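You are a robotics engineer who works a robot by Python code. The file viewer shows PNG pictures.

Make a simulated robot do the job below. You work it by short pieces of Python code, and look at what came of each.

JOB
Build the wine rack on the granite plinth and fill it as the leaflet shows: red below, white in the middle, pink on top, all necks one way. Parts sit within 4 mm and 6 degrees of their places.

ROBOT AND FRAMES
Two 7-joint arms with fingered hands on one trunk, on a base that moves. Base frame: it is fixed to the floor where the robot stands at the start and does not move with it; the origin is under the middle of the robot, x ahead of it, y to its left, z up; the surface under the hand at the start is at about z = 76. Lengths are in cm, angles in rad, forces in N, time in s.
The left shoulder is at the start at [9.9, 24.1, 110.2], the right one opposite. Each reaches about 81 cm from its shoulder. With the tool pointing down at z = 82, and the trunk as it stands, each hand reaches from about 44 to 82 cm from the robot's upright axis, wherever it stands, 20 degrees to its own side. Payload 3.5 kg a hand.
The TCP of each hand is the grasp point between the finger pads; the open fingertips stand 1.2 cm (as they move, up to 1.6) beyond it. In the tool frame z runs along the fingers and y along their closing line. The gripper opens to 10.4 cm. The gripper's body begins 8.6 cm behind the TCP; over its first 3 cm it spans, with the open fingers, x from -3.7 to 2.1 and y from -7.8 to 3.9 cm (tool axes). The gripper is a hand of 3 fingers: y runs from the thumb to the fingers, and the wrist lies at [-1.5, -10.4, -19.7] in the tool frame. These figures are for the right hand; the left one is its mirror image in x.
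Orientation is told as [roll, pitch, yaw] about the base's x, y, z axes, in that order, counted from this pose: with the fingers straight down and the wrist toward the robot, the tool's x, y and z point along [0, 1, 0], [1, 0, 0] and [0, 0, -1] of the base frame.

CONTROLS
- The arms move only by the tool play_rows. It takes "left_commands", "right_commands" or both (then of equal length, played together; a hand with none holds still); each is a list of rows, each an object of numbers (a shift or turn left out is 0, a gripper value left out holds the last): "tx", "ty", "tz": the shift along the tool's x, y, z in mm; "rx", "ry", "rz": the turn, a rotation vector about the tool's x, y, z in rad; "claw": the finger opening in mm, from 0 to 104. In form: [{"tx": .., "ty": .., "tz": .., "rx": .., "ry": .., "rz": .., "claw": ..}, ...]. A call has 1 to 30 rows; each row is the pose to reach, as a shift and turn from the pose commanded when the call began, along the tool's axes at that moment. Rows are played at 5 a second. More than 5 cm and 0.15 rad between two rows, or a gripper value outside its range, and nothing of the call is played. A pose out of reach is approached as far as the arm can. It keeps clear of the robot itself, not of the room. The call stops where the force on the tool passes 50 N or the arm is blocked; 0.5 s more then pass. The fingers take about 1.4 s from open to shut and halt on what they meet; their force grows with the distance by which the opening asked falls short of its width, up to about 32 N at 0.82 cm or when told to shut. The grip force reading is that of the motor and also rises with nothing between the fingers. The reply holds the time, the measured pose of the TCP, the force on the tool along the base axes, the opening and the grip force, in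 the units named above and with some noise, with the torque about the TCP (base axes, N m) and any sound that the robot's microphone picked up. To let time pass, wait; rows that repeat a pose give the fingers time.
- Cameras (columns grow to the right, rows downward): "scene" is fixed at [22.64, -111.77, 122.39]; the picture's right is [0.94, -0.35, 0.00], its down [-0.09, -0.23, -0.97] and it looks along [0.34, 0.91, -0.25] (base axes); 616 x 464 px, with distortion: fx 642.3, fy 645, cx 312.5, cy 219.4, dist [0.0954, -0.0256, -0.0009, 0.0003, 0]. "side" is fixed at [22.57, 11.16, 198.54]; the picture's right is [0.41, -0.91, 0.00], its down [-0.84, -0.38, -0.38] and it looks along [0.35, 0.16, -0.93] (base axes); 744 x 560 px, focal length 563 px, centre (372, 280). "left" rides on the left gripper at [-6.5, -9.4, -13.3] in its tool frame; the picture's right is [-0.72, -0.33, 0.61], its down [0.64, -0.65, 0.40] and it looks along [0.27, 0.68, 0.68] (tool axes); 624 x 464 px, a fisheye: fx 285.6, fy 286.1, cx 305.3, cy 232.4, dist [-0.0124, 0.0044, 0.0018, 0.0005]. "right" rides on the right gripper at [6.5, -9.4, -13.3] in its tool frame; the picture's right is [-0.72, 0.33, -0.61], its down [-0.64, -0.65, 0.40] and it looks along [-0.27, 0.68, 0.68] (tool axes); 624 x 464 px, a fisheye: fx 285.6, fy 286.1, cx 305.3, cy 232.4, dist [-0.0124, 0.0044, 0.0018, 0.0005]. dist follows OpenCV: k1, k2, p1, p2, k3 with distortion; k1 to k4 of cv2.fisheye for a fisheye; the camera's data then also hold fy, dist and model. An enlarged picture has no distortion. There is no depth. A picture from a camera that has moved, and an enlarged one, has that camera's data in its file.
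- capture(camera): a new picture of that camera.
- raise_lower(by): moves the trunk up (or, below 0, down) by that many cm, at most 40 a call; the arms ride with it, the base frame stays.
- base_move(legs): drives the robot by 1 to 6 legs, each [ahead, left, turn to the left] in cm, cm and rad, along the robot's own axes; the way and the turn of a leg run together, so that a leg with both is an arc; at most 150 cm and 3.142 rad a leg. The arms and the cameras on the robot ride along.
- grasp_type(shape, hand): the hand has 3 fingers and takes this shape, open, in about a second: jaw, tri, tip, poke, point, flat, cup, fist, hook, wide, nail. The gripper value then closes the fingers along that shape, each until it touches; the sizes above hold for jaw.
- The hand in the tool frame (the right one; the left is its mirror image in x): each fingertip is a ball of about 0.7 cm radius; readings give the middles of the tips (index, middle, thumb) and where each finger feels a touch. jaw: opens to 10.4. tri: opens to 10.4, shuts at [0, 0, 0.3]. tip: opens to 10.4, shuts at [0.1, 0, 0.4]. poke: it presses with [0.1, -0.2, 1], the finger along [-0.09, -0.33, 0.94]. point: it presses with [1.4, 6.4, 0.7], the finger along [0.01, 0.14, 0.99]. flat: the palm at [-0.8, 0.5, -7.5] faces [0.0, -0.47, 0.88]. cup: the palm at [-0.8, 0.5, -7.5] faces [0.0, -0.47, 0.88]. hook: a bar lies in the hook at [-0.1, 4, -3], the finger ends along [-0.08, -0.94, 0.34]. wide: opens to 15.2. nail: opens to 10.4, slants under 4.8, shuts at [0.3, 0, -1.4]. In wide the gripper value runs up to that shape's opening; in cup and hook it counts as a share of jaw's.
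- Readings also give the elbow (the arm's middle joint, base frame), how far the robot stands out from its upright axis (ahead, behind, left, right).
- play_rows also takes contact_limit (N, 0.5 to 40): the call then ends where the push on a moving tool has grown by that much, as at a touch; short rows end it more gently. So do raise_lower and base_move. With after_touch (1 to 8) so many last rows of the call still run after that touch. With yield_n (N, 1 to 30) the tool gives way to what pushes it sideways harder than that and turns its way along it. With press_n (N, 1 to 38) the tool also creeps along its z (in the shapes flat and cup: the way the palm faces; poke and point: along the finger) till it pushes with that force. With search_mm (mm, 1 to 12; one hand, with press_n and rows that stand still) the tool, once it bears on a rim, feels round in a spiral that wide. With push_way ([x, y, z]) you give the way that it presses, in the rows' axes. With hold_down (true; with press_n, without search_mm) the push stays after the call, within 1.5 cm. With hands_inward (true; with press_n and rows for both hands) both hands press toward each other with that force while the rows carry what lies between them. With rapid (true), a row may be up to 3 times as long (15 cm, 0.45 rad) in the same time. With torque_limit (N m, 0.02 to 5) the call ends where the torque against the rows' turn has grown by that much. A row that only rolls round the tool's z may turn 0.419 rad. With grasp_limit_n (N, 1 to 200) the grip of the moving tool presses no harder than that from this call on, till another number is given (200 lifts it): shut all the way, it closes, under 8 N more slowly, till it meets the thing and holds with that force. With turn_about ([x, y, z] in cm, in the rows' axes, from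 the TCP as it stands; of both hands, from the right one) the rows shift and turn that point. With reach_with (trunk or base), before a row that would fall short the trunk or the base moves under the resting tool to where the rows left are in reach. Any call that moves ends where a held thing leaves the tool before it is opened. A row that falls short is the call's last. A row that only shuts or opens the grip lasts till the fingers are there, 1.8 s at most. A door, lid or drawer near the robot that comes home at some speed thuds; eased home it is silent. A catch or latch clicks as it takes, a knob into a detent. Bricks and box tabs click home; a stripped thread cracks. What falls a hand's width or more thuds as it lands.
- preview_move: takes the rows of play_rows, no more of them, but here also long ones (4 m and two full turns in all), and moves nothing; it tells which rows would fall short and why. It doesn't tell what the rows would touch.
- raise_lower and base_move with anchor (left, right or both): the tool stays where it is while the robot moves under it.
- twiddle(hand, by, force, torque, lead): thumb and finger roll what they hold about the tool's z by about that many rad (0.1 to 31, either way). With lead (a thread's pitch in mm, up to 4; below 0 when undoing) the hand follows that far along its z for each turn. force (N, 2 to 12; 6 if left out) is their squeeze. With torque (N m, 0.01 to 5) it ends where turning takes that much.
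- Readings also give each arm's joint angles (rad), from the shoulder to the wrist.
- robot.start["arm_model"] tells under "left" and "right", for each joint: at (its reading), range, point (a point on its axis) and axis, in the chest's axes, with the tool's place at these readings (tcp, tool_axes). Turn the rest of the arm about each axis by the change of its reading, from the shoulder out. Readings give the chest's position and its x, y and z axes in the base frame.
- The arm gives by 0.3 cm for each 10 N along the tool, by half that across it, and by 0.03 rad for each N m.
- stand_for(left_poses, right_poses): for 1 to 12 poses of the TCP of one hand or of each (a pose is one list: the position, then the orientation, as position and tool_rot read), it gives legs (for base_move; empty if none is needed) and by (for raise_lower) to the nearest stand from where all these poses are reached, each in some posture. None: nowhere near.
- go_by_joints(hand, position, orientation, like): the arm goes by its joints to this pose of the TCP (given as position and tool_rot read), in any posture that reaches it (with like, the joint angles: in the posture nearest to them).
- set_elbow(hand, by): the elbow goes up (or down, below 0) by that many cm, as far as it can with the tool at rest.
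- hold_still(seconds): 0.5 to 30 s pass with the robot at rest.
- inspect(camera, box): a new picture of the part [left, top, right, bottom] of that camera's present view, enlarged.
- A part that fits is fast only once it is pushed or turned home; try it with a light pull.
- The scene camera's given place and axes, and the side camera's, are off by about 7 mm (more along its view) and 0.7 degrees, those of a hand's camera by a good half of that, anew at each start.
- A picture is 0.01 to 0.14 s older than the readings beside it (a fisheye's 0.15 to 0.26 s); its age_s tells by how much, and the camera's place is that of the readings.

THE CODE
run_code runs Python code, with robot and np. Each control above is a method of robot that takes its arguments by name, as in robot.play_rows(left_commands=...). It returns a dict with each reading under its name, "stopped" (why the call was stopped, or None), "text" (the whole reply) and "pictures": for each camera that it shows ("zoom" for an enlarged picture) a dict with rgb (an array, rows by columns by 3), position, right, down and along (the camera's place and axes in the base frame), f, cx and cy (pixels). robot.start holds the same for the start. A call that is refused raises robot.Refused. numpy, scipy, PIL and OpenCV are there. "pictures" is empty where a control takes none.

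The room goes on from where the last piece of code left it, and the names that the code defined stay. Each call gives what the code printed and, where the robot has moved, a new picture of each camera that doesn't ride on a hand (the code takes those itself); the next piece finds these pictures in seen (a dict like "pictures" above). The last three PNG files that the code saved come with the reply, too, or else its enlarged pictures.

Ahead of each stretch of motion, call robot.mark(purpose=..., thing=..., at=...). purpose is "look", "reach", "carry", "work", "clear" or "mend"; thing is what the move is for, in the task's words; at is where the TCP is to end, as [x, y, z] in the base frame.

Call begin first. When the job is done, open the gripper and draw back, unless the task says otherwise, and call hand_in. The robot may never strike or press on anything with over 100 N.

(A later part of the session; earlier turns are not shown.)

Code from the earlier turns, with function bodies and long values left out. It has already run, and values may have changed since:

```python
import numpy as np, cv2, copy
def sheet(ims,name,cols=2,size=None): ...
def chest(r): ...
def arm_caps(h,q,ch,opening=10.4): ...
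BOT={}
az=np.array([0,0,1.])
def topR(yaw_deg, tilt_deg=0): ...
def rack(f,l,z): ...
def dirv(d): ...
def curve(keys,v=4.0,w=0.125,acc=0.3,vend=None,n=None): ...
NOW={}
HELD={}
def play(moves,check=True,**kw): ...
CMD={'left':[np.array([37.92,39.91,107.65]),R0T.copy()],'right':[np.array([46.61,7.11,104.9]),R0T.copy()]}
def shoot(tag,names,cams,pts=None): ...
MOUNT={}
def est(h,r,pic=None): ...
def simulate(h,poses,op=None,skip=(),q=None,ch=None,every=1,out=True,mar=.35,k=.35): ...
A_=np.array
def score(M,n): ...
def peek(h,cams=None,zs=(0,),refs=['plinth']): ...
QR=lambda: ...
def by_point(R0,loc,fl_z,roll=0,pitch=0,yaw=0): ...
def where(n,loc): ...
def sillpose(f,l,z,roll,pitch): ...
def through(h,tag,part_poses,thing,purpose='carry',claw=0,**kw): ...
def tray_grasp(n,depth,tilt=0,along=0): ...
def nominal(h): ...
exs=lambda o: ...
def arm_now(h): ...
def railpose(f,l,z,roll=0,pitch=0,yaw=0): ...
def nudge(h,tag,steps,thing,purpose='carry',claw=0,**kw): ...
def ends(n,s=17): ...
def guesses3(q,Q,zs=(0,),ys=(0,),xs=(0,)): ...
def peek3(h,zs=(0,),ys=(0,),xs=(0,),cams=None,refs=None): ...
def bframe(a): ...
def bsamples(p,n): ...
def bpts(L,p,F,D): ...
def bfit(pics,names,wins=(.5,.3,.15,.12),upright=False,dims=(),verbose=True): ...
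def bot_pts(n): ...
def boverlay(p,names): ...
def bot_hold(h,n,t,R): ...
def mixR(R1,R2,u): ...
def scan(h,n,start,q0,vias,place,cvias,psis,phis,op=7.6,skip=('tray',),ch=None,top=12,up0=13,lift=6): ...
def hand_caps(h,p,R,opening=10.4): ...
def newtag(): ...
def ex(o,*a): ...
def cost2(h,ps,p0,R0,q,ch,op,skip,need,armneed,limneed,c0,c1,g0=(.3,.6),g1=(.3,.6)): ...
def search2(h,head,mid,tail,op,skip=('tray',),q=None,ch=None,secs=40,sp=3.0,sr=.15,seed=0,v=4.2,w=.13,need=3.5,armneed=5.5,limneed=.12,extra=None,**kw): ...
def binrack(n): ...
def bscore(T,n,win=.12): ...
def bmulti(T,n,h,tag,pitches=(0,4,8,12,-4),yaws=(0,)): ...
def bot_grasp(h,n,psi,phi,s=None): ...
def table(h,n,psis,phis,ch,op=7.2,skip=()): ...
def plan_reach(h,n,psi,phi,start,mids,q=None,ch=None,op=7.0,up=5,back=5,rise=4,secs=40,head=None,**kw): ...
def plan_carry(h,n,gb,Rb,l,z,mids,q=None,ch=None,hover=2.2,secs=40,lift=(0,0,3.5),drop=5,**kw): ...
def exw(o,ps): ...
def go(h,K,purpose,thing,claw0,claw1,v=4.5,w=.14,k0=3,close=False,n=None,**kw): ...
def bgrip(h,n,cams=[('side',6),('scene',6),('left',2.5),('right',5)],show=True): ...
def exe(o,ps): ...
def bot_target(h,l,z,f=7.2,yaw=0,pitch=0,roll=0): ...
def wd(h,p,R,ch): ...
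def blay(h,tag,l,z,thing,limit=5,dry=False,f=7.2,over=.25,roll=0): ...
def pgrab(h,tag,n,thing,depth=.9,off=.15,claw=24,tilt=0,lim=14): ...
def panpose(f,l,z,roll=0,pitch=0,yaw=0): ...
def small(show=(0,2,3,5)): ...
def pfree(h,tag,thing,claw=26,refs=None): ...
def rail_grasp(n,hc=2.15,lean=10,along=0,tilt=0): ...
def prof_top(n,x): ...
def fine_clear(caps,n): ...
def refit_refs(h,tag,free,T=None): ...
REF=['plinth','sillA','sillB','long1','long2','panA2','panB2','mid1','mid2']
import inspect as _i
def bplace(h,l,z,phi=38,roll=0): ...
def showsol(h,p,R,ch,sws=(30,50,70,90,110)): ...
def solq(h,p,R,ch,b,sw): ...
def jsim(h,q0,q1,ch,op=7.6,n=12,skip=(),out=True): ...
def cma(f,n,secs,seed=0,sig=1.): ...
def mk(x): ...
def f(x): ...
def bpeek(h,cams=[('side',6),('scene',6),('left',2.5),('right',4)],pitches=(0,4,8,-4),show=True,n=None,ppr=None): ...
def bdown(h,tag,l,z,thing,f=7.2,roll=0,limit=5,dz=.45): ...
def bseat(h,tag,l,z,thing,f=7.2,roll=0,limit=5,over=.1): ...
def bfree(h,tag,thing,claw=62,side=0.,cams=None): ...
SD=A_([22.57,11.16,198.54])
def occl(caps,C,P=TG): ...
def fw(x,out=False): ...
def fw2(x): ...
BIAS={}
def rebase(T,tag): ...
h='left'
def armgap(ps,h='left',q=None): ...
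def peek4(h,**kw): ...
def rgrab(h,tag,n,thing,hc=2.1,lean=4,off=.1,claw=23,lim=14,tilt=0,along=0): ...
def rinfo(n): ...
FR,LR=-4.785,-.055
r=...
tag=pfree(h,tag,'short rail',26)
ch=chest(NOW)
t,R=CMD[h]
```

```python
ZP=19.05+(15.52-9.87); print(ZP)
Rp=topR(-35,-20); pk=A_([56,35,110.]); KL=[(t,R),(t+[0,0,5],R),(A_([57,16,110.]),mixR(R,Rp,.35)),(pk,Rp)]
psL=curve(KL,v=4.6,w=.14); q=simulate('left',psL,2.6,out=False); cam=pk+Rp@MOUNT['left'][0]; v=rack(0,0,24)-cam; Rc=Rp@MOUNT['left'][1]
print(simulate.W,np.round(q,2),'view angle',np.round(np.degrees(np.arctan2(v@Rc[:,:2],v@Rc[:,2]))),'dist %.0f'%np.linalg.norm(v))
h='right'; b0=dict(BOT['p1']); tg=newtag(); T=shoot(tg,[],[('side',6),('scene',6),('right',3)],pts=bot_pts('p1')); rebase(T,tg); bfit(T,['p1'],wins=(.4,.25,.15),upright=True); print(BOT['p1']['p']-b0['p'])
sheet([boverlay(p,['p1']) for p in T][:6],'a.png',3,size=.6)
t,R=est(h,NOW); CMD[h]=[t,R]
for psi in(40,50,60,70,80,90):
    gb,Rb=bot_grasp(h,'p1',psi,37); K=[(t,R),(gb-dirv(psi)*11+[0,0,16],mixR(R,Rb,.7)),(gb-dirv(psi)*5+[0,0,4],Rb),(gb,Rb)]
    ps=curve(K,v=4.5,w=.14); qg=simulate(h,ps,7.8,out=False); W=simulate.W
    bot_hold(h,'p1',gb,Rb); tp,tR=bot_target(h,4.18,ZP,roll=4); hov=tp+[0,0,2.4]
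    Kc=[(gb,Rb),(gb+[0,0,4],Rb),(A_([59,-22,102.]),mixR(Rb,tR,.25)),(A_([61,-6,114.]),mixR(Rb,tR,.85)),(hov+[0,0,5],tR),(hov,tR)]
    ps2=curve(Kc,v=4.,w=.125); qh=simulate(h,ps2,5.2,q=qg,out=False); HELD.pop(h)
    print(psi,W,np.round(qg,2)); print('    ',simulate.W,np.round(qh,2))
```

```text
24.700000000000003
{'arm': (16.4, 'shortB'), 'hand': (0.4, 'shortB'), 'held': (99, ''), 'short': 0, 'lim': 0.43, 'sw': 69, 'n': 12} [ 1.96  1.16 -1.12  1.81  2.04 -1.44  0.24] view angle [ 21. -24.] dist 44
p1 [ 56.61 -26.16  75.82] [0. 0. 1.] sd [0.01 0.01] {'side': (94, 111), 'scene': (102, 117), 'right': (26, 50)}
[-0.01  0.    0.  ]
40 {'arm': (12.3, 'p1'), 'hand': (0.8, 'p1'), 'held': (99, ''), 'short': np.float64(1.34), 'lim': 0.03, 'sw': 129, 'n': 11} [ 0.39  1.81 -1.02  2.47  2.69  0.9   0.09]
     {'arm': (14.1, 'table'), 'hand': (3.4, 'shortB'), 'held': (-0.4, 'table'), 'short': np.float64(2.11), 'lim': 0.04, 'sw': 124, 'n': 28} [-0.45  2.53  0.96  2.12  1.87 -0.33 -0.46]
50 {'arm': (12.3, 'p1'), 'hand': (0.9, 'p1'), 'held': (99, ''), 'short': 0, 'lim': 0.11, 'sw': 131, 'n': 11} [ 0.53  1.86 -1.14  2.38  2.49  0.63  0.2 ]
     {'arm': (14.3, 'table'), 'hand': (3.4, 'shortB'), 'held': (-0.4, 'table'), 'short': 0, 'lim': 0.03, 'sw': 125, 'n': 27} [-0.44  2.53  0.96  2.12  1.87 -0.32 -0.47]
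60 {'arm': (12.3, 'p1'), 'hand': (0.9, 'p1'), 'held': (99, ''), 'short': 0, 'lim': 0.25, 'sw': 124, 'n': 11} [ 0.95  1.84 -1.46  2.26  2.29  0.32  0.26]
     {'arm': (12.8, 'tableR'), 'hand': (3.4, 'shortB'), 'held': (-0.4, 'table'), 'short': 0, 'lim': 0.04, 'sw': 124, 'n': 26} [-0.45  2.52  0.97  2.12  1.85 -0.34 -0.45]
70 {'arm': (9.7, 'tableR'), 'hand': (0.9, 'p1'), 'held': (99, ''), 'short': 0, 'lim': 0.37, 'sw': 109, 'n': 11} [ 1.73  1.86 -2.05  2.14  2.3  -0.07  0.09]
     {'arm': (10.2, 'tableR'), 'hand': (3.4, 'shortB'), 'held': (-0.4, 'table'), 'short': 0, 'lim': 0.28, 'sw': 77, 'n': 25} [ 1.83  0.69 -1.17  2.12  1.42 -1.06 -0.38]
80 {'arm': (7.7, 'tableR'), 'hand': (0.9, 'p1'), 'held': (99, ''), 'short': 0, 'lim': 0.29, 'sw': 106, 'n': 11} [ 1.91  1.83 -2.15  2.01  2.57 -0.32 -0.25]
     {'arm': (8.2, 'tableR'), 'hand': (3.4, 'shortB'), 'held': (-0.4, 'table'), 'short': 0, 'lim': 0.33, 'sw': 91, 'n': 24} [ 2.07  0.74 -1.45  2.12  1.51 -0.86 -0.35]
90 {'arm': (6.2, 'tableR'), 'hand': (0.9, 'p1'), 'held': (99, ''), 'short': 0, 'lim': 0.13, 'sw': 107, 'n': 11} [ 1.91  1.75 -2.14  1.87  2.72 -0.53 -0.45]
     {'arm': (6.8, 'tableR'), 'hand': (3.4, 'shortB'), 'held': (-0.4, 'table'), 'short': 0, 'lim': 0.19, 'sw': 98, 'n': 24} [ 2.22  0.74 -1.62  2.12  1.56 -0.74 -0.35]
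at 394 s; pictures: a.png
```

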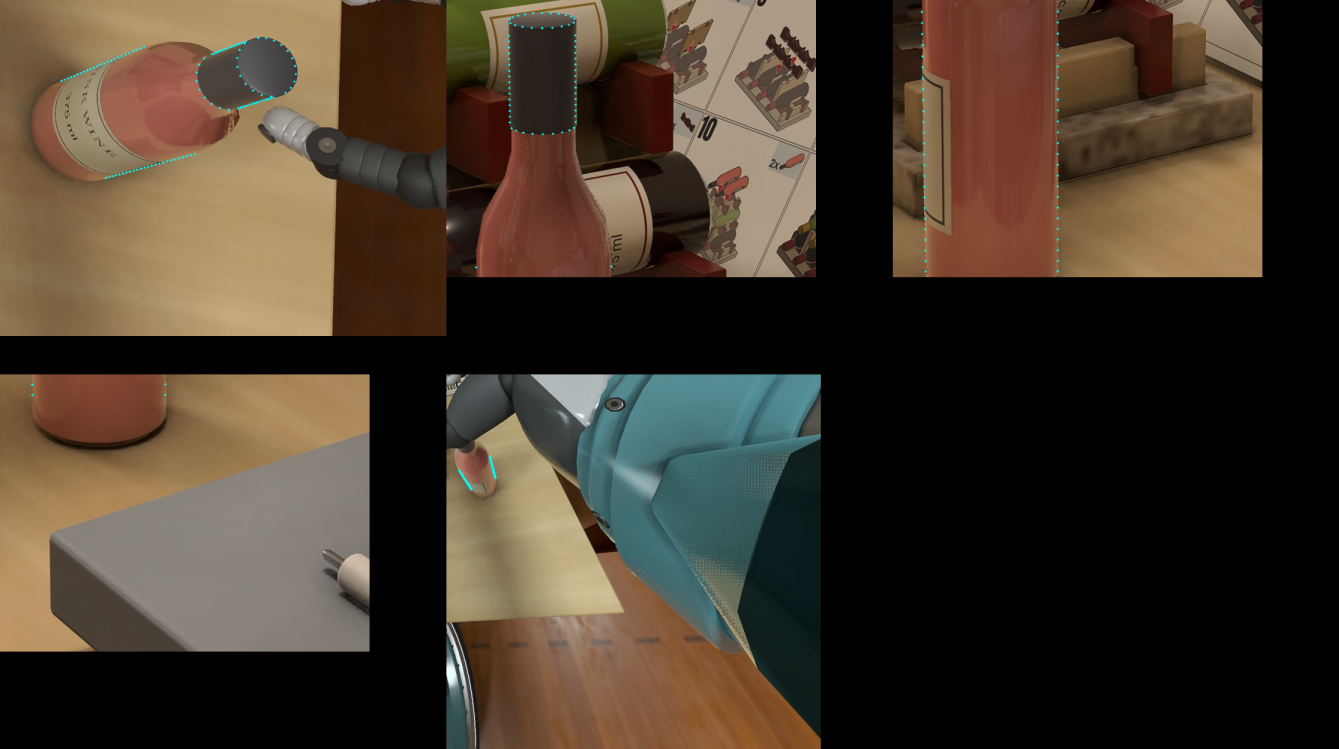

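```python
psi,phi=80,41
gb,Rb=bot_grasp(h,'p1',psi,phi)
K=search2(h,[(t,R)],[(t+[-1,-6,-2],mixR(R,Rb,.3)),(gb-dirv(psi)*11+[0,0,13],mixR(R,Rb,.8))],[(gb-dirv(psi)*5+[0,0,4],Rb),(gb,Rb)],7.8,secs=35,v=4.5,w=.14,extra=exw,limneed=.28,need=4)
ps=curve(K,v=4.5,w=.14); qg=simulate(h,ps,7.8); print(simulate.W)
bot_hold(h,'p1',gb,Rb); tp,tR=bot_target(h,4.18,ZP,roll=4); hov=tp+[0,0,2.4]
Kc=search2(h,[(gb,Rb),(gb+[0,0,3.5],Rb)],[(A_([58,-24,103.]),mixR(Rb,tR,.25)),(A_([60,-6,114.]),mixR(Rb,tR,.85))],[(hov+[0,0,4.5],tR),(hov,tR)],5.2,q=qg,secs=50,v=4.0,w=.125,need=4.8,extra=exe,limneed=.28)
ps2=curve(Kc,v=4.,w=.125); qh=simulate(h,ps2,5.2,q=qg,every=2); print(simulate.W); HELD.pop(h)
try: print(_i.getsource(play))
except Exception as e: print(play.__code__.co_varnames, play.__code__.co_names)
```

```text
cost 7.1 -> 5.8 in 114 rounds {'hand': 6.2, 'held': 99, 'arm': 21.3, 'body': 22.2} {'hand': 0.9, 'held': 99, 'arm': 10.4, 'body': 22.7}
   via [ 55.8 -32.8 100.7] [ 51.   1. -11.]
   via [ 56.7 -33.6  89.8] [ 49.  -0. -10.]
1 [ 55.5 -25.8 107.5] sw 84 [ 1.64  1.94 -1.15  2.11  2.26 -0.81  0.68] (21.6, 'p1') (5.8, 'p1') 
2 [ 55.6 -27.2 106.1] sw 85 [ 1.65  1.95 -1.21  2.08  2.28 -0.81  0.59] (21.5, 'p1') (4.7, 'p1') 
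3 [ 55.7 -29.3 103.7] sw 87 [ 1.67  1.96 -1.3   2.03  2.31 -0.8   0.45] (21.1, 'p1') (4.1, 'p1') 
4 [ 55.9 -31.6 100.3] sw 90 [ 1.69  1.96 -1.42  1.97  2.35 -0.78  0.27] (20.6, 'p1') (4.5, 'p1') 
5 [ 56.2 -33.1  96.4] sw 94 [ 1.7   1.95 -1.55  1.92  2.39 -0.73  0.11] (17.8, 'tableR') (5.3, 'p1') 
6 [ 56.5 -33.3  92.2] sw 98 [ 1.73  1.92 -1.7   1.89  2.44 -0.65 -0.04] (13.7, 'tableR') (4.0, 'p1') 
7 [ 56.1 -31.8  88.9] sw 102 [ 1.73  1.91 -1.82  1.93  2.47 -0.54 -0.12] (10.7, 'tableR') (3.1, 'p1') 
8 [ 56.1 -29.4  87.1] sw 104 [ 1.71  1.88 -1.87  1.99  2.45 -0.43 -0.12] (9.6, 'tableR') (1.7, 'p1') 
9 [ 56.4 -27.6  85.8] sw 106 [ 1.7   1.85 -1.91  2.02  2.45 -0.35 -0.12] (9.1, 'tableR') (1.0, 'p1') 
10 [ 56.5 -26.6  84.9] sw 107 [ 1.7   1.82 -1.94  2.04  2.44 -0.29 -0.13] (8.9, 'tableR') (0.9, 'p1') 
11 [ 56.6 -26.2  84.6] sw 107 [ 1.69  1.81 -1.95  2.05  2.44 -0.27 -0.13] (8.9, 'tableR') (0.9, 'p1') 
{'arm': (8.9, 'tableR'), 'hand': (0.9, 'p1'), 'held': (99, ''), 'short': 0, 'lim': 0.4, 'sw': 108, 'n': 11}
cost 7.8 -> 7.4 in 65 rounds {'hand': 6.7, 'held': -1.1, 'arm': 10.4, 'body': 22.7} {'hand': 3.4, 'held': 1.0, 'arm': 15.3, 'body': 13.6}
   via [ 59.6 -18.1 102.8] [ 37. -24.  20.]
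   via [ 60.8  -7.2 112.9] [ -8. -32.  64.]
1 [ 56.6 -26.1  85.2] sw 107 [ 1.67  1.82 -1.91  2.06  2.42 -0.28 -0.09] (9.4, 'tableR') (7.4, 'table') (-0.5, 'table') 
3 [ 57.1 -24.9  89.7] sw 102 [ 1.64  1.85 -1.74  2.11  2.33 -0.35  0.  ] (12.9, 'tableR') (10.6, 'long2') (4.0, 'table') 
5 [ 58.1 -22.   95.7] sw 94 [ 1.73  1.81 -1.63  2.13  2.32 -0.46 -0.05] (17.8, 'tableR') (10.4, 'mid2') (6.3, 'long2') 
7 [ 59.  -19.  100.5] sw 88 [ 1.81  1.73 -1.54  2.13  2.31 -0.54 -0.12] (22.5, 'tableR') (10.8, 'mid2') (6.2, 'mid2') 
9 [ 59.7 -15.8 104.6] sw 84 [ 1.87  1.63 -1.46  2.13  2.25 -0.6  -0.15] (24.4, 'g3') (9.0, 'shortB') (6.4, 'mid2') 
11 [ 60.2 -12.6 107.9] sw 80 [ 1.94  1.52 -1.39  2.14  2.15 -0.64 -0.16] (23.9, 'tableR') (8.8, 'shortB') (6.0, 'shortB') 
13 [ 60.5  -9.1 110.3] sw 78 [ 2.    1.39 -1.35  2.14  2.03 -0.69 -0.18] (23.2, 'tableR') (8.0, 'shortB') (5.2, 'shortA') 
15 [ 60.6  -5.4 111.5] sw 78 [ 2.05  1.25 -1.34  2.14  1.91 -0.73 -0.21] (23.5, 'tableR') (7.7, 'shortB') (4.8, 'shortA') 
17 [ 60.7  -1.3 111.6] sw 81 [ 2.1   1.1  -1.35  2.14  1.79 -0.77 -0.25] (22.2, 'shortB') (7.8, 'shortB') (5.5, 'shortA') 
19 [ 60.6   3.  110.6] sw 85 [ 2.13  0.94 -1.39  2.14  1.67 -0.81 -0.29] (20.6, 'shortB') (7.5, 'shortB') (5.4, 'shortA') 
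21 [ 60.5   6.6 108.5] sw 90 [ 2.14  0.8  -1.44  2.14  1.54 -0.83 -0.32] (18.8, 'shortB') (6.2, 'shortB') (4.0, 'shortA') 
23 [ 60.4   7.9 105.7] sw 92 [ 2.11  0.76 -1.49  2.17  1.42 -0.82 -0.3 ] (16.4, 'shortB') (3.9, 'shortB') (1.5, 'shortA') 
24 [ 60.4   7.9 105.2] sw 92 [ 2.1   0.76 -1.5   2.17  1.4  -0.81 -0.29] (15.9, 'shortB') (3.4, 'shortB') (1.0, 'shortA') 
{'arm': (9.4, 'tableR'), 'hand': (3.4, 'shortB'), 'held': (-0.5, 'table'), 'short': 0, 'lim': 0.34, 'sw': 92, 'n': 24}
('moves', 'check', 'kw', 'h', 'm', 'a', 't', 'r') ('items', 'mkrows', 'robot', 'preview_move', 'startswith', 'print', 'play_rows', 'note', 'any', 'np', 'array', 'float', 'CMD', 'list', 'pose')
at 394 s; pictures: none, as the robot has not moved
```

```python
r=go('left',KL,'clear','short rail',26,104,v=4.6,w=.14,k0=4)
BIAS.pop('right'); h='right'; CMD[h]=list(est(h,NOW)); print(CMD[h][0]-K[0][0])
ps=curve([tuple(CMD[h])]+K[1:],v=4.5,w=.14); simulate(h,ps,7.8,out=False); print(simulate.W)
r=go(h,K,'reach','pink bottle',80,80,k0=0,close=True,grasp_limit_n=200)
tag=bgrip(h,'p1',cams=[('side',6),('scene',6),('right',2.5)])
```

```text
left pos [ 55.98  34.98 109.99] rpy [-20.    -0.23 -34.95] | cmd err [-0.02 -0.02 -0.01] [-0.13 -0.19  0.05] | fk-pos [-0.02  0.03 -0.02] 
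   F [0.5, 0.3, 0.7] M [-0.02, 0.0, -0.01] grip 9.49 0.0 q [1.958, 1.157, -1.114, 1.808, 2.035, -1.443, 0.237] sw 69
t 396.4 chest [18.87, 8.66, 109.63] lean 13.4 base [10.39, 8.06, 0.049] stopped: None
None [[-0.68, 5.87, 0.22], [1.13, 5.83, 0.46], [-0.02, -5.88, 0.07]]
[-0.08 -0.03  0.02]
{'arm': (8.9, 'tableR'), 'hand': (0.9, 'p1'), 'held': (99, ''), 'short': 0, 'lim': 0.4, 'sw': 108, 'n': 11}
right pos [ 56.66 -26.05  84.51] rpy [ 49.16   0.11 -10.14] | cmd err [ 0.05  0.11 -0.06] [ 0.18  0.08 -0.14] | fk-pos [0.05 0.04 0.02] 
   F [0.4, 0.9, 0.4] M [-0.01, 0.06, 0.03] grip 4.4 31.5 q [1.658, 1.805, -1.915, 2.047, 2.459, -0.264, -0.133] sw 108
t 401.2 chest [18.89, 8.65, 109.63] lean 13.4 base [10.39, 8.06, 0.049] stopped: None
[[0.47, 2.55, 0.3], [-1.14, 2.67, 0.39], [-0.05, -3.14, 0.26]] [[0.54, 2.94, 0.47], [-1.04, 3.0, 0.46], [0.02, -3.55, 0.36]]
p1 [ 56.59 -26.14  75.93] [ 0. -0.  1.] sd [0.01 0.01 0.02 0.01 0.01] {'side': (92, 98), 'scene': (67, 87), 'right': (30, 50)}
in hand: tilt 40.9, s 8.60 off axis [0.09 0.07 0.11] [ 0.76 -0.   -0.66]
at 401 s; pictures: scene, side, a.png
```

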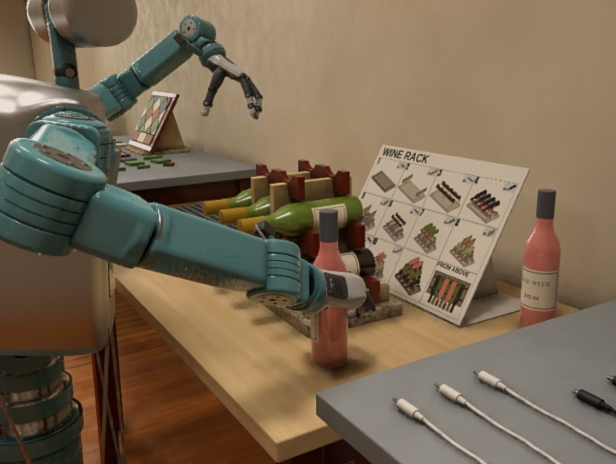

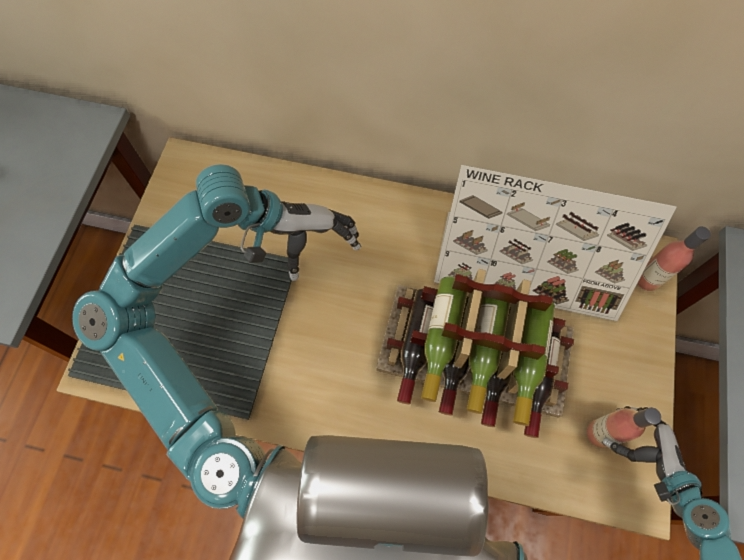

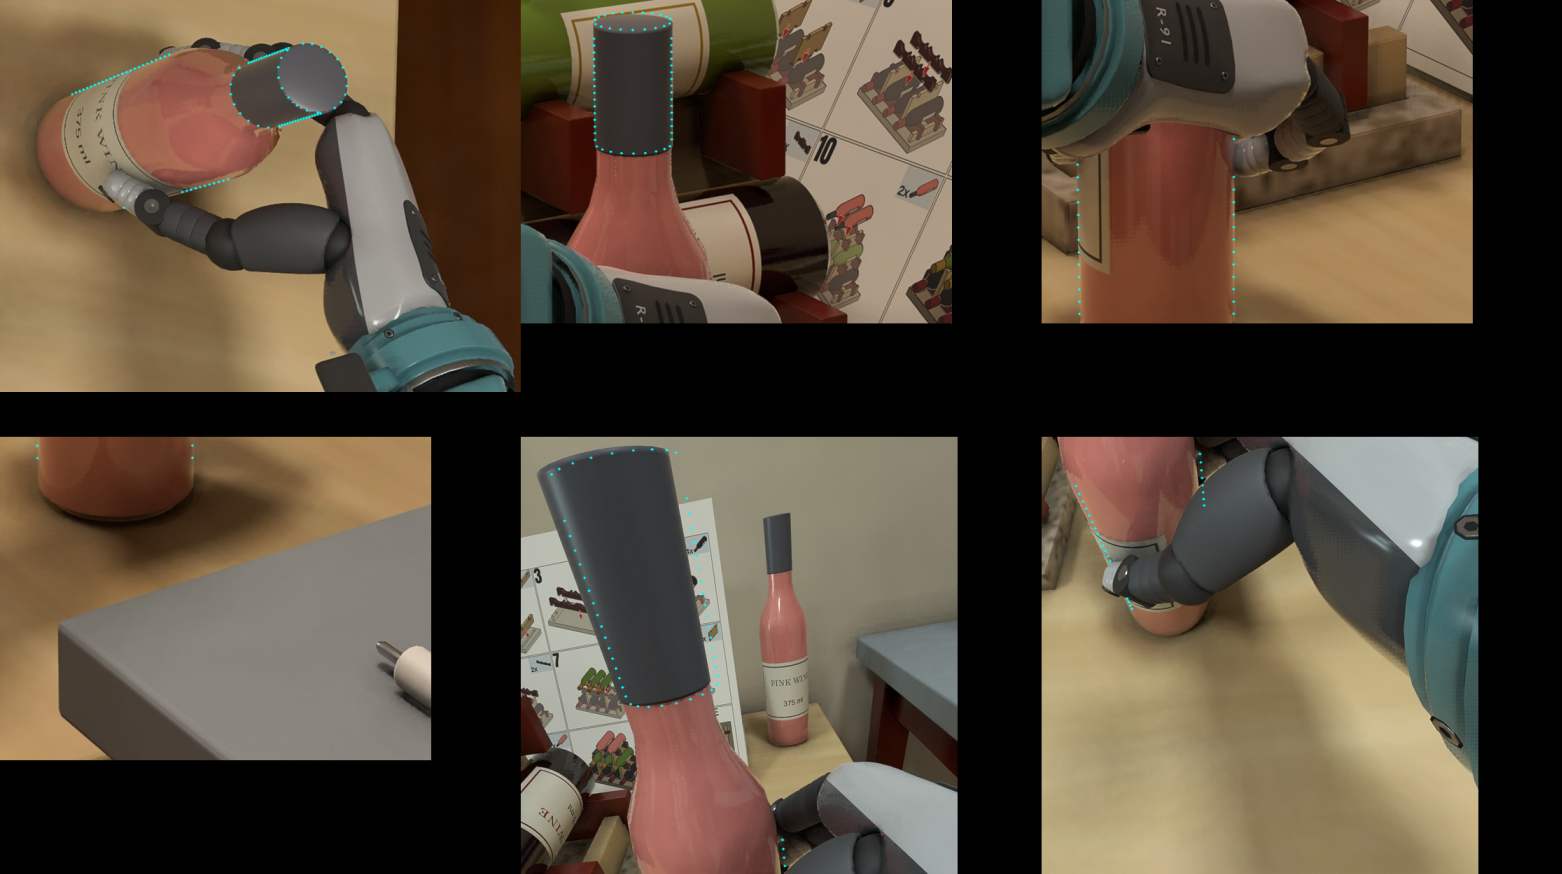

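```python
BOT['p1']['p'][2]=75.82; BOT['p1']['a']=az.copy(); t,R=est(h,NOW); bot_hold(h,'p1',t,R); n_,q_,Q_=HELD[h]; q_=q_.copy(); q_[1]=-.25; HELD[h]=(n_,q_,Q_); CMD[h]=[t,R]
tp,tR=bot_target(h,4.18,ZP,roll=4); hov=tp+[0,0,2.4]
Kc=[(t,R),(t+[0,0,3.5],R)]+Kc[2:4]+[(hov+[0,0,4.5],tR),(hov,tR)]
ps2=curve(Kc,v=4.,w=.125); qh=simulate(h,ps2,5.2,out=False); print(simulate.W,armgap(ps2,h))
if simulate.W['short']==0 and simulate.W['hand'][0]>2.5:
    r=go(h,Kc,'carry','pink bottle',0,0,v=4.0,w=.125)
    AC=[('side',6),('scene',6),('right',2.5),('left',4)]
    tag=bpeek(h,cams=AC,pitches=(0,4,-4,8),ppr=(.1,.005))
```

```text
{'arm': (9.4, 'tableR'), 'hand': (3.4, 'shortB'), 'held': (-0.5, 'table'), 'short': 0, 'lim': 0.35, 'sw': 91, 'n': 24} 17.0
right pos [ 60.37   8.31 105.02] rpy [-41.08  -4.13  99.52] | cmd err [-0.08  0.08 -0.08] [ 0.16 -0.22  0.01] | fk-pos [ 0.04 -0.16 -0.02] 
   F [0.4, 0.1, -6.4] M [0.05, -0.04, 0.0] grip 4.09 31.8 q [2.072, 0.75, -1.48, 2.171, 1.379, -0.822, -0.279] sw 92
t 406.5 chest [18.82, 8.6, 109.91] lean 13.2 base [10.39, 8.06, 0.049] stopped: None
[[0.46, 2.4, 0.32], [-1.1, 2.49, 0.41], [0.0, -3.18, 0.26]] [[0.5, 2.82, 0.39], [-1.23, 2.88, 0.35], [-0.01, -3.66, 0.25]]
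   {'side230': (269, 0.028), 'scene230': (445, 0.019), 'right230': (488, 0.02), 'left230': (767, 0.064)}
[('left230', array([-0.  , -0.02,  0.08]), array([ 0.16, -0.23,  0.14])), ('right230', array([ 0.04, -0.17,  0.  ]), array([-0.07,  0.05,  0.07]))]
[(273, 360), (124, 239), (272, 360), (97, 213)]
p1 [ 68.97   9.19 105.12] [-0.99 -0.16 -0.03] sd [0.01 0.01 0.01 0.01 0.01] {'side': (77, 88), 'scene': (36, 45), 'right': (76, 86), 'left': (83, 141)}
p1 base [ 7.06  3.98 27.01] rear rail [ 3.99 26.94] front rail [ 4.05 26.65] yaw -0.3 pitch -1.7
in hand: tilt 39.2, s 8.59 off axis [-0.07  0.27 -0.08]
at 407 s; pictures: scene, side, a.png
```

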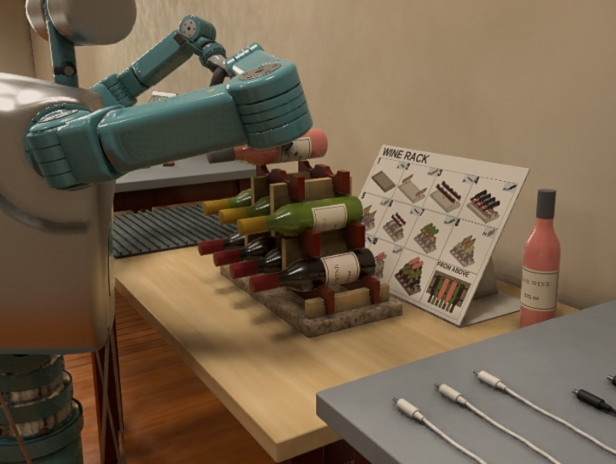

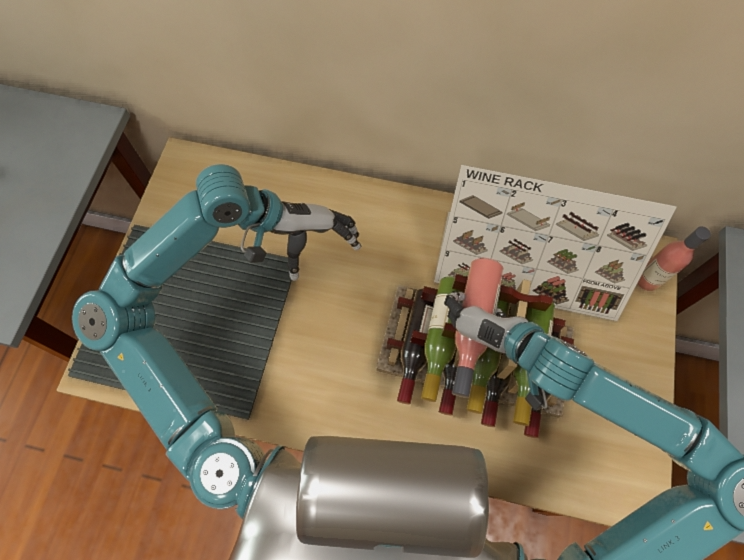

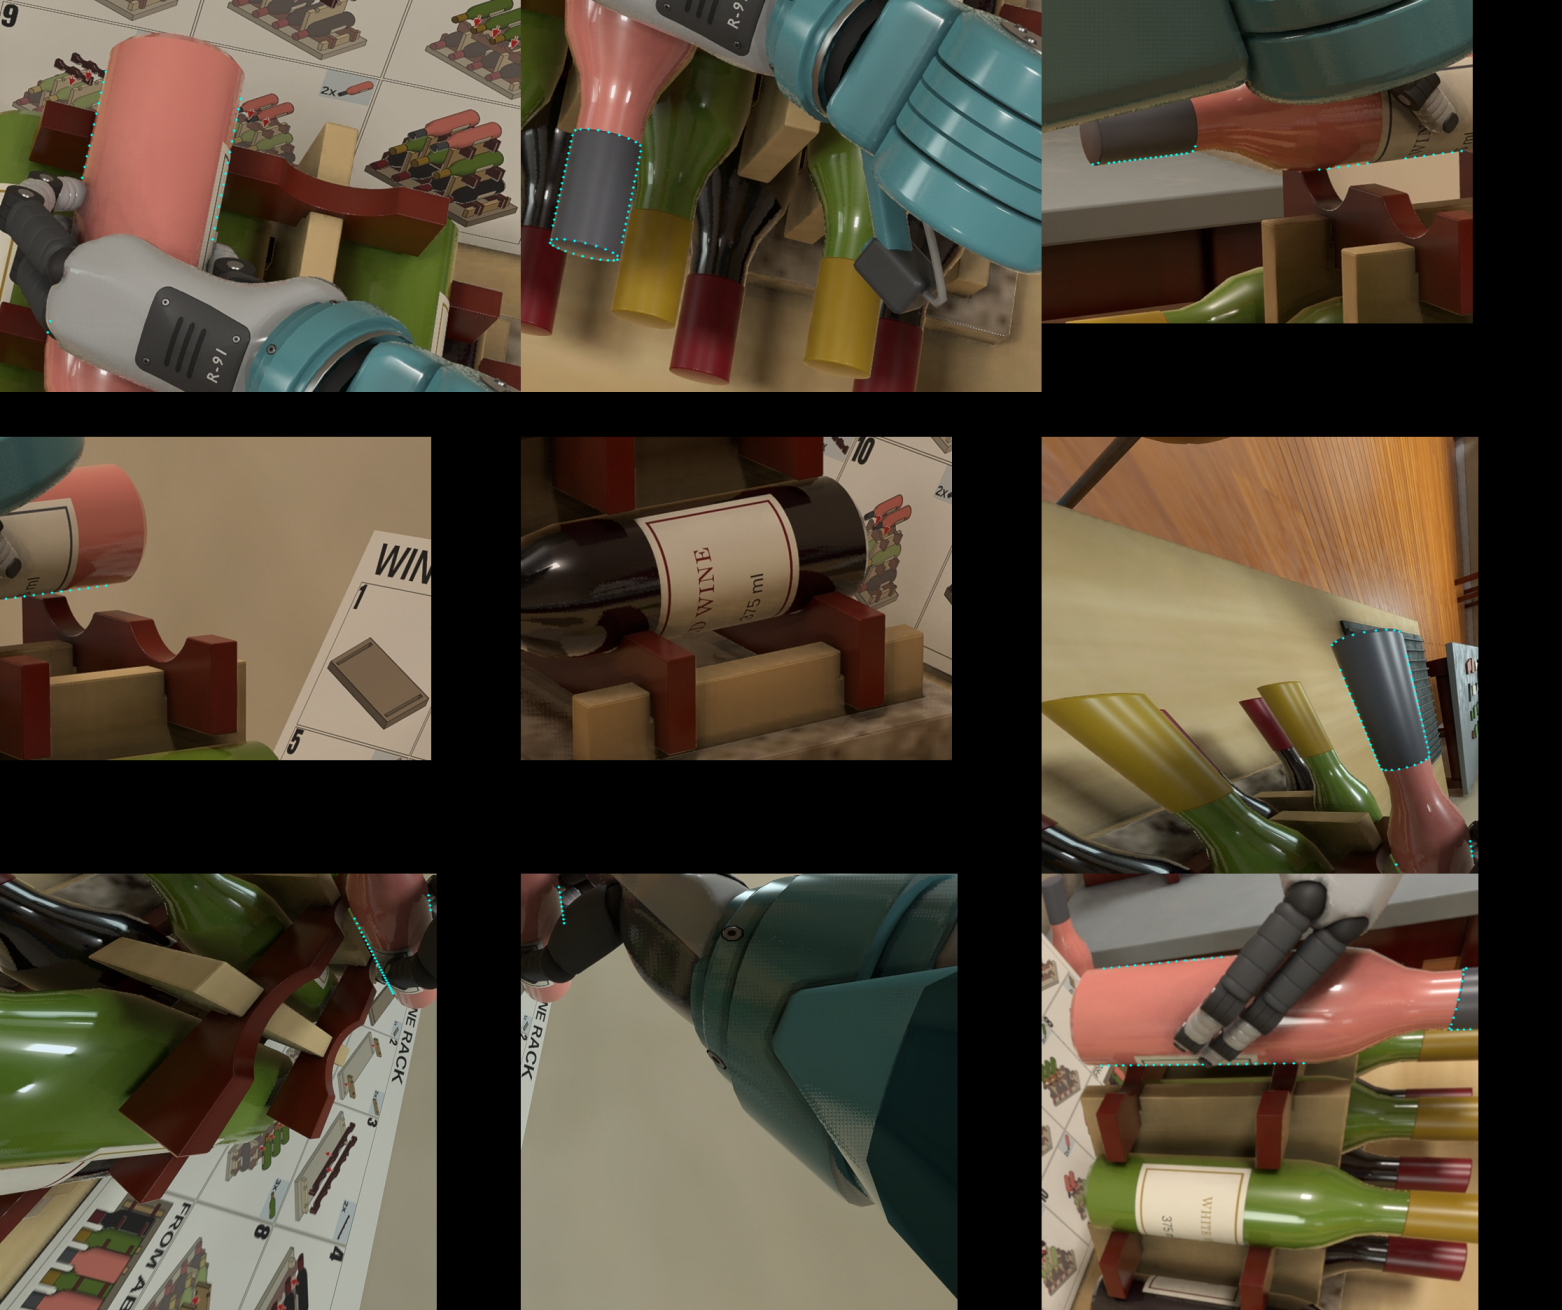

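```python
r=bdown(h,tag,4.18,ZP,'pink bottle',f=7.15,roll=4,dz=.4)
tag=bpeek(h,cams=AC,pitches=(0,2,-2),ppr=(.1,.005))
```

```text
{'arm': (14.3, 'shortB'), 'hand': (2.2, 'shortB'), 'held': (-1.0, 'shortA'), 'short': 0, 'lim': 0.35, 'sw': 92, 'n': 6}
right pos [ 60.55   8.39 103.36] rpy [-39.3   -3.9  100.04] | cmd err [0.04 0.17 0.02] [-0.09 -0.12  0.2 ] | fk-pos [-0.12 -0.12  0.06] 
   F [-0.4, 0.4, -6.8] M [0.0, -0.04, -0.01] grip 4.11 32.1 q [2.042, 0.744, -1.494, 2.164, 1.377, -0.813, -0.295] sw 92
t 408.4 chest [18.81, 8.6, 109.91] lean 13.2 base [10.39, 8.06, 0.049] stopped: None
[[0.57, 2.38, 0.38], [-1.05, 2.54, 0.46], [-0.06, -3.2, 0.31]]
   {'side231': (234, 0.026), 'scene231': (493, 0.021), 'right231': (339, 0.02), 'left231': (694, 0.068)}
[('left231', array([-0.01,  0.03,  0.1 ]), array([ 0.09, -0.2 ,  0.17])), ('right231', array([ 0.03, -0.15, -0.05]), array([0.03, 0.07, 0.07]))]
[(272, 354), (272, 354), (272, 354)]
p1 [ 69.     9.5  103.33] [-0.98 -0.19 -0.  ] sd [0.01 0.01 0.01 0.01 0.01] {'side': (75, 88), 'scene': (44, 47), 'right': (80, 86), 'left': (73, 133)}
p1 base [ 7.14  4.28 25.21] rear rail [ 4.24 25.21] front rail [ 4.07 25.17] yaw 1.0 pitch -0.2
in hand: tilt 39.1, s 8.61 off axis [-0.01  0.28 -0.02]
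at 409 s; pictures: scene, side, a.png
```

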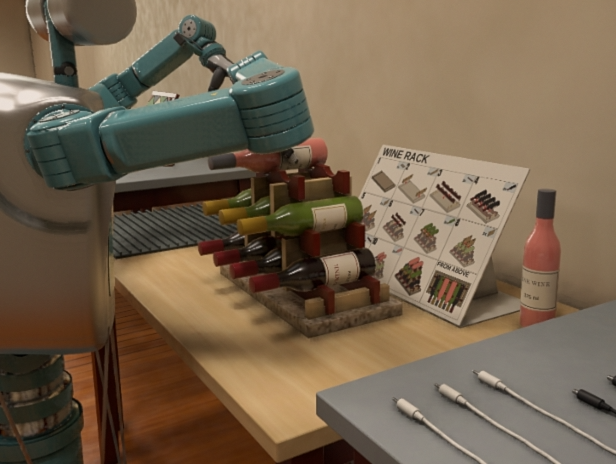

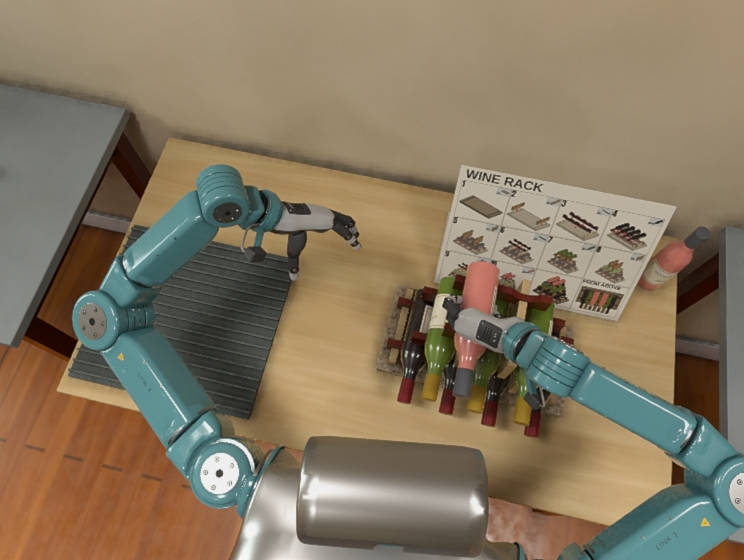

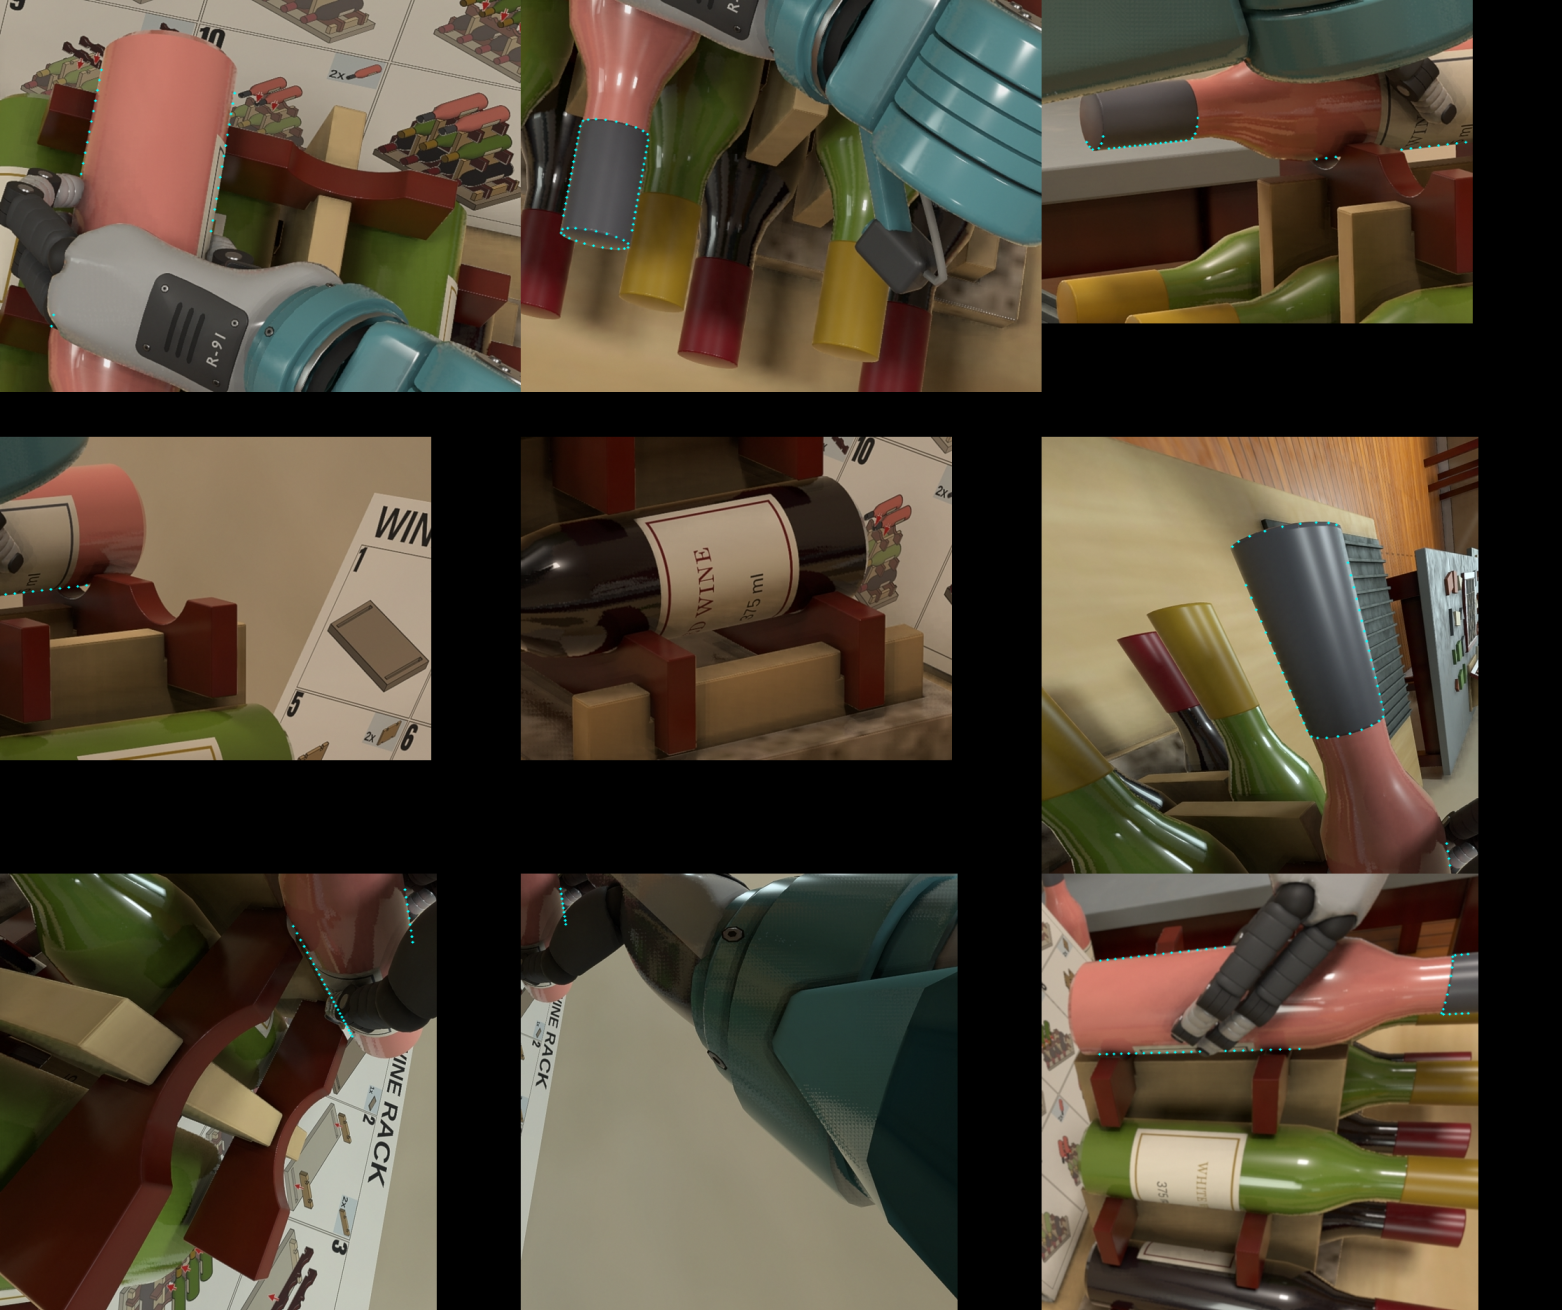

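```python
r=bseat(h,tag,4.18,ZP,'pink bottle',f=7.17,roll=4,over=.1); print(r['stopped'])
tag=bpeek(h,cams=AC,pitches=(0,),ppr=(.1,.005))
```

```text
[ 0.04  0.05 -0.48] [ 0.08  0.23 -1.02]
right pos [ 60.34   8.38 102.89] rpy [-38.9   -4.13  98.84] | cmd err [0. 0. 0.] [0. 0. 0.] | fk-pos [ 0.05 -0.05  0.11] 
   F [0.7, -0.6, -5.0] M [0.03, -0.04, 0.01] grip 4.11 32.2 q [2.07, 0.742, -1.531, 2.176, 1.353, -0.796, -0.241] sw 93
t 410.1 chest [18.97, 8.59, 109.82] lean 13.3 base [10.39, 8.06, 0.049] stopped: stopped in row 3 (right hand): the force on the tool changed by as much as was asked; the commanded pose now lies on the row's line, as far along as the tool got
[[0.53, 2.4, 0.3], [-1.11, 2.49, 0.42], [-0.14, -3.2, 0.22]]
stopped in row 3 (right hand): the force on the tool changed by as much as was asked; the commanded pose now lies on the row's line, as far along as the tool got
   {'side232': (230, 0.034), 'scene232': (482, 0.02), 'right232': (346, 0.024), 'left232': (665, 0.074)}
[('left232', array([0.04, 0.01, 0.02]), array([ 0.16, -0.23,  0.01])), ('right232', array([-0.04, -0.15, -0.11]), array([ 0.06,  0.05, -0.04]))]
[(258, 358)]
p1 [ 68.92   9.45 102.83] [-0.99 -0.17 -0.  ] sd [0.01 0.01 0.01 0.01 0.01] {'side': (68, 87), 'scene': (46, 50), 'right': (74, 87), 'left': (73, 135)}
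p1 base [ 7.05  4.24 24.71] rear rail [ 4.23 24.71] front rail [ 4.2  24.68] yaw 0.2 pitch -0.1
in hand: tilt 38.8, s 8.65 off axis [-0.03  0.22 -0.05]
at 410 s; pictures: scene, side, a.png
```

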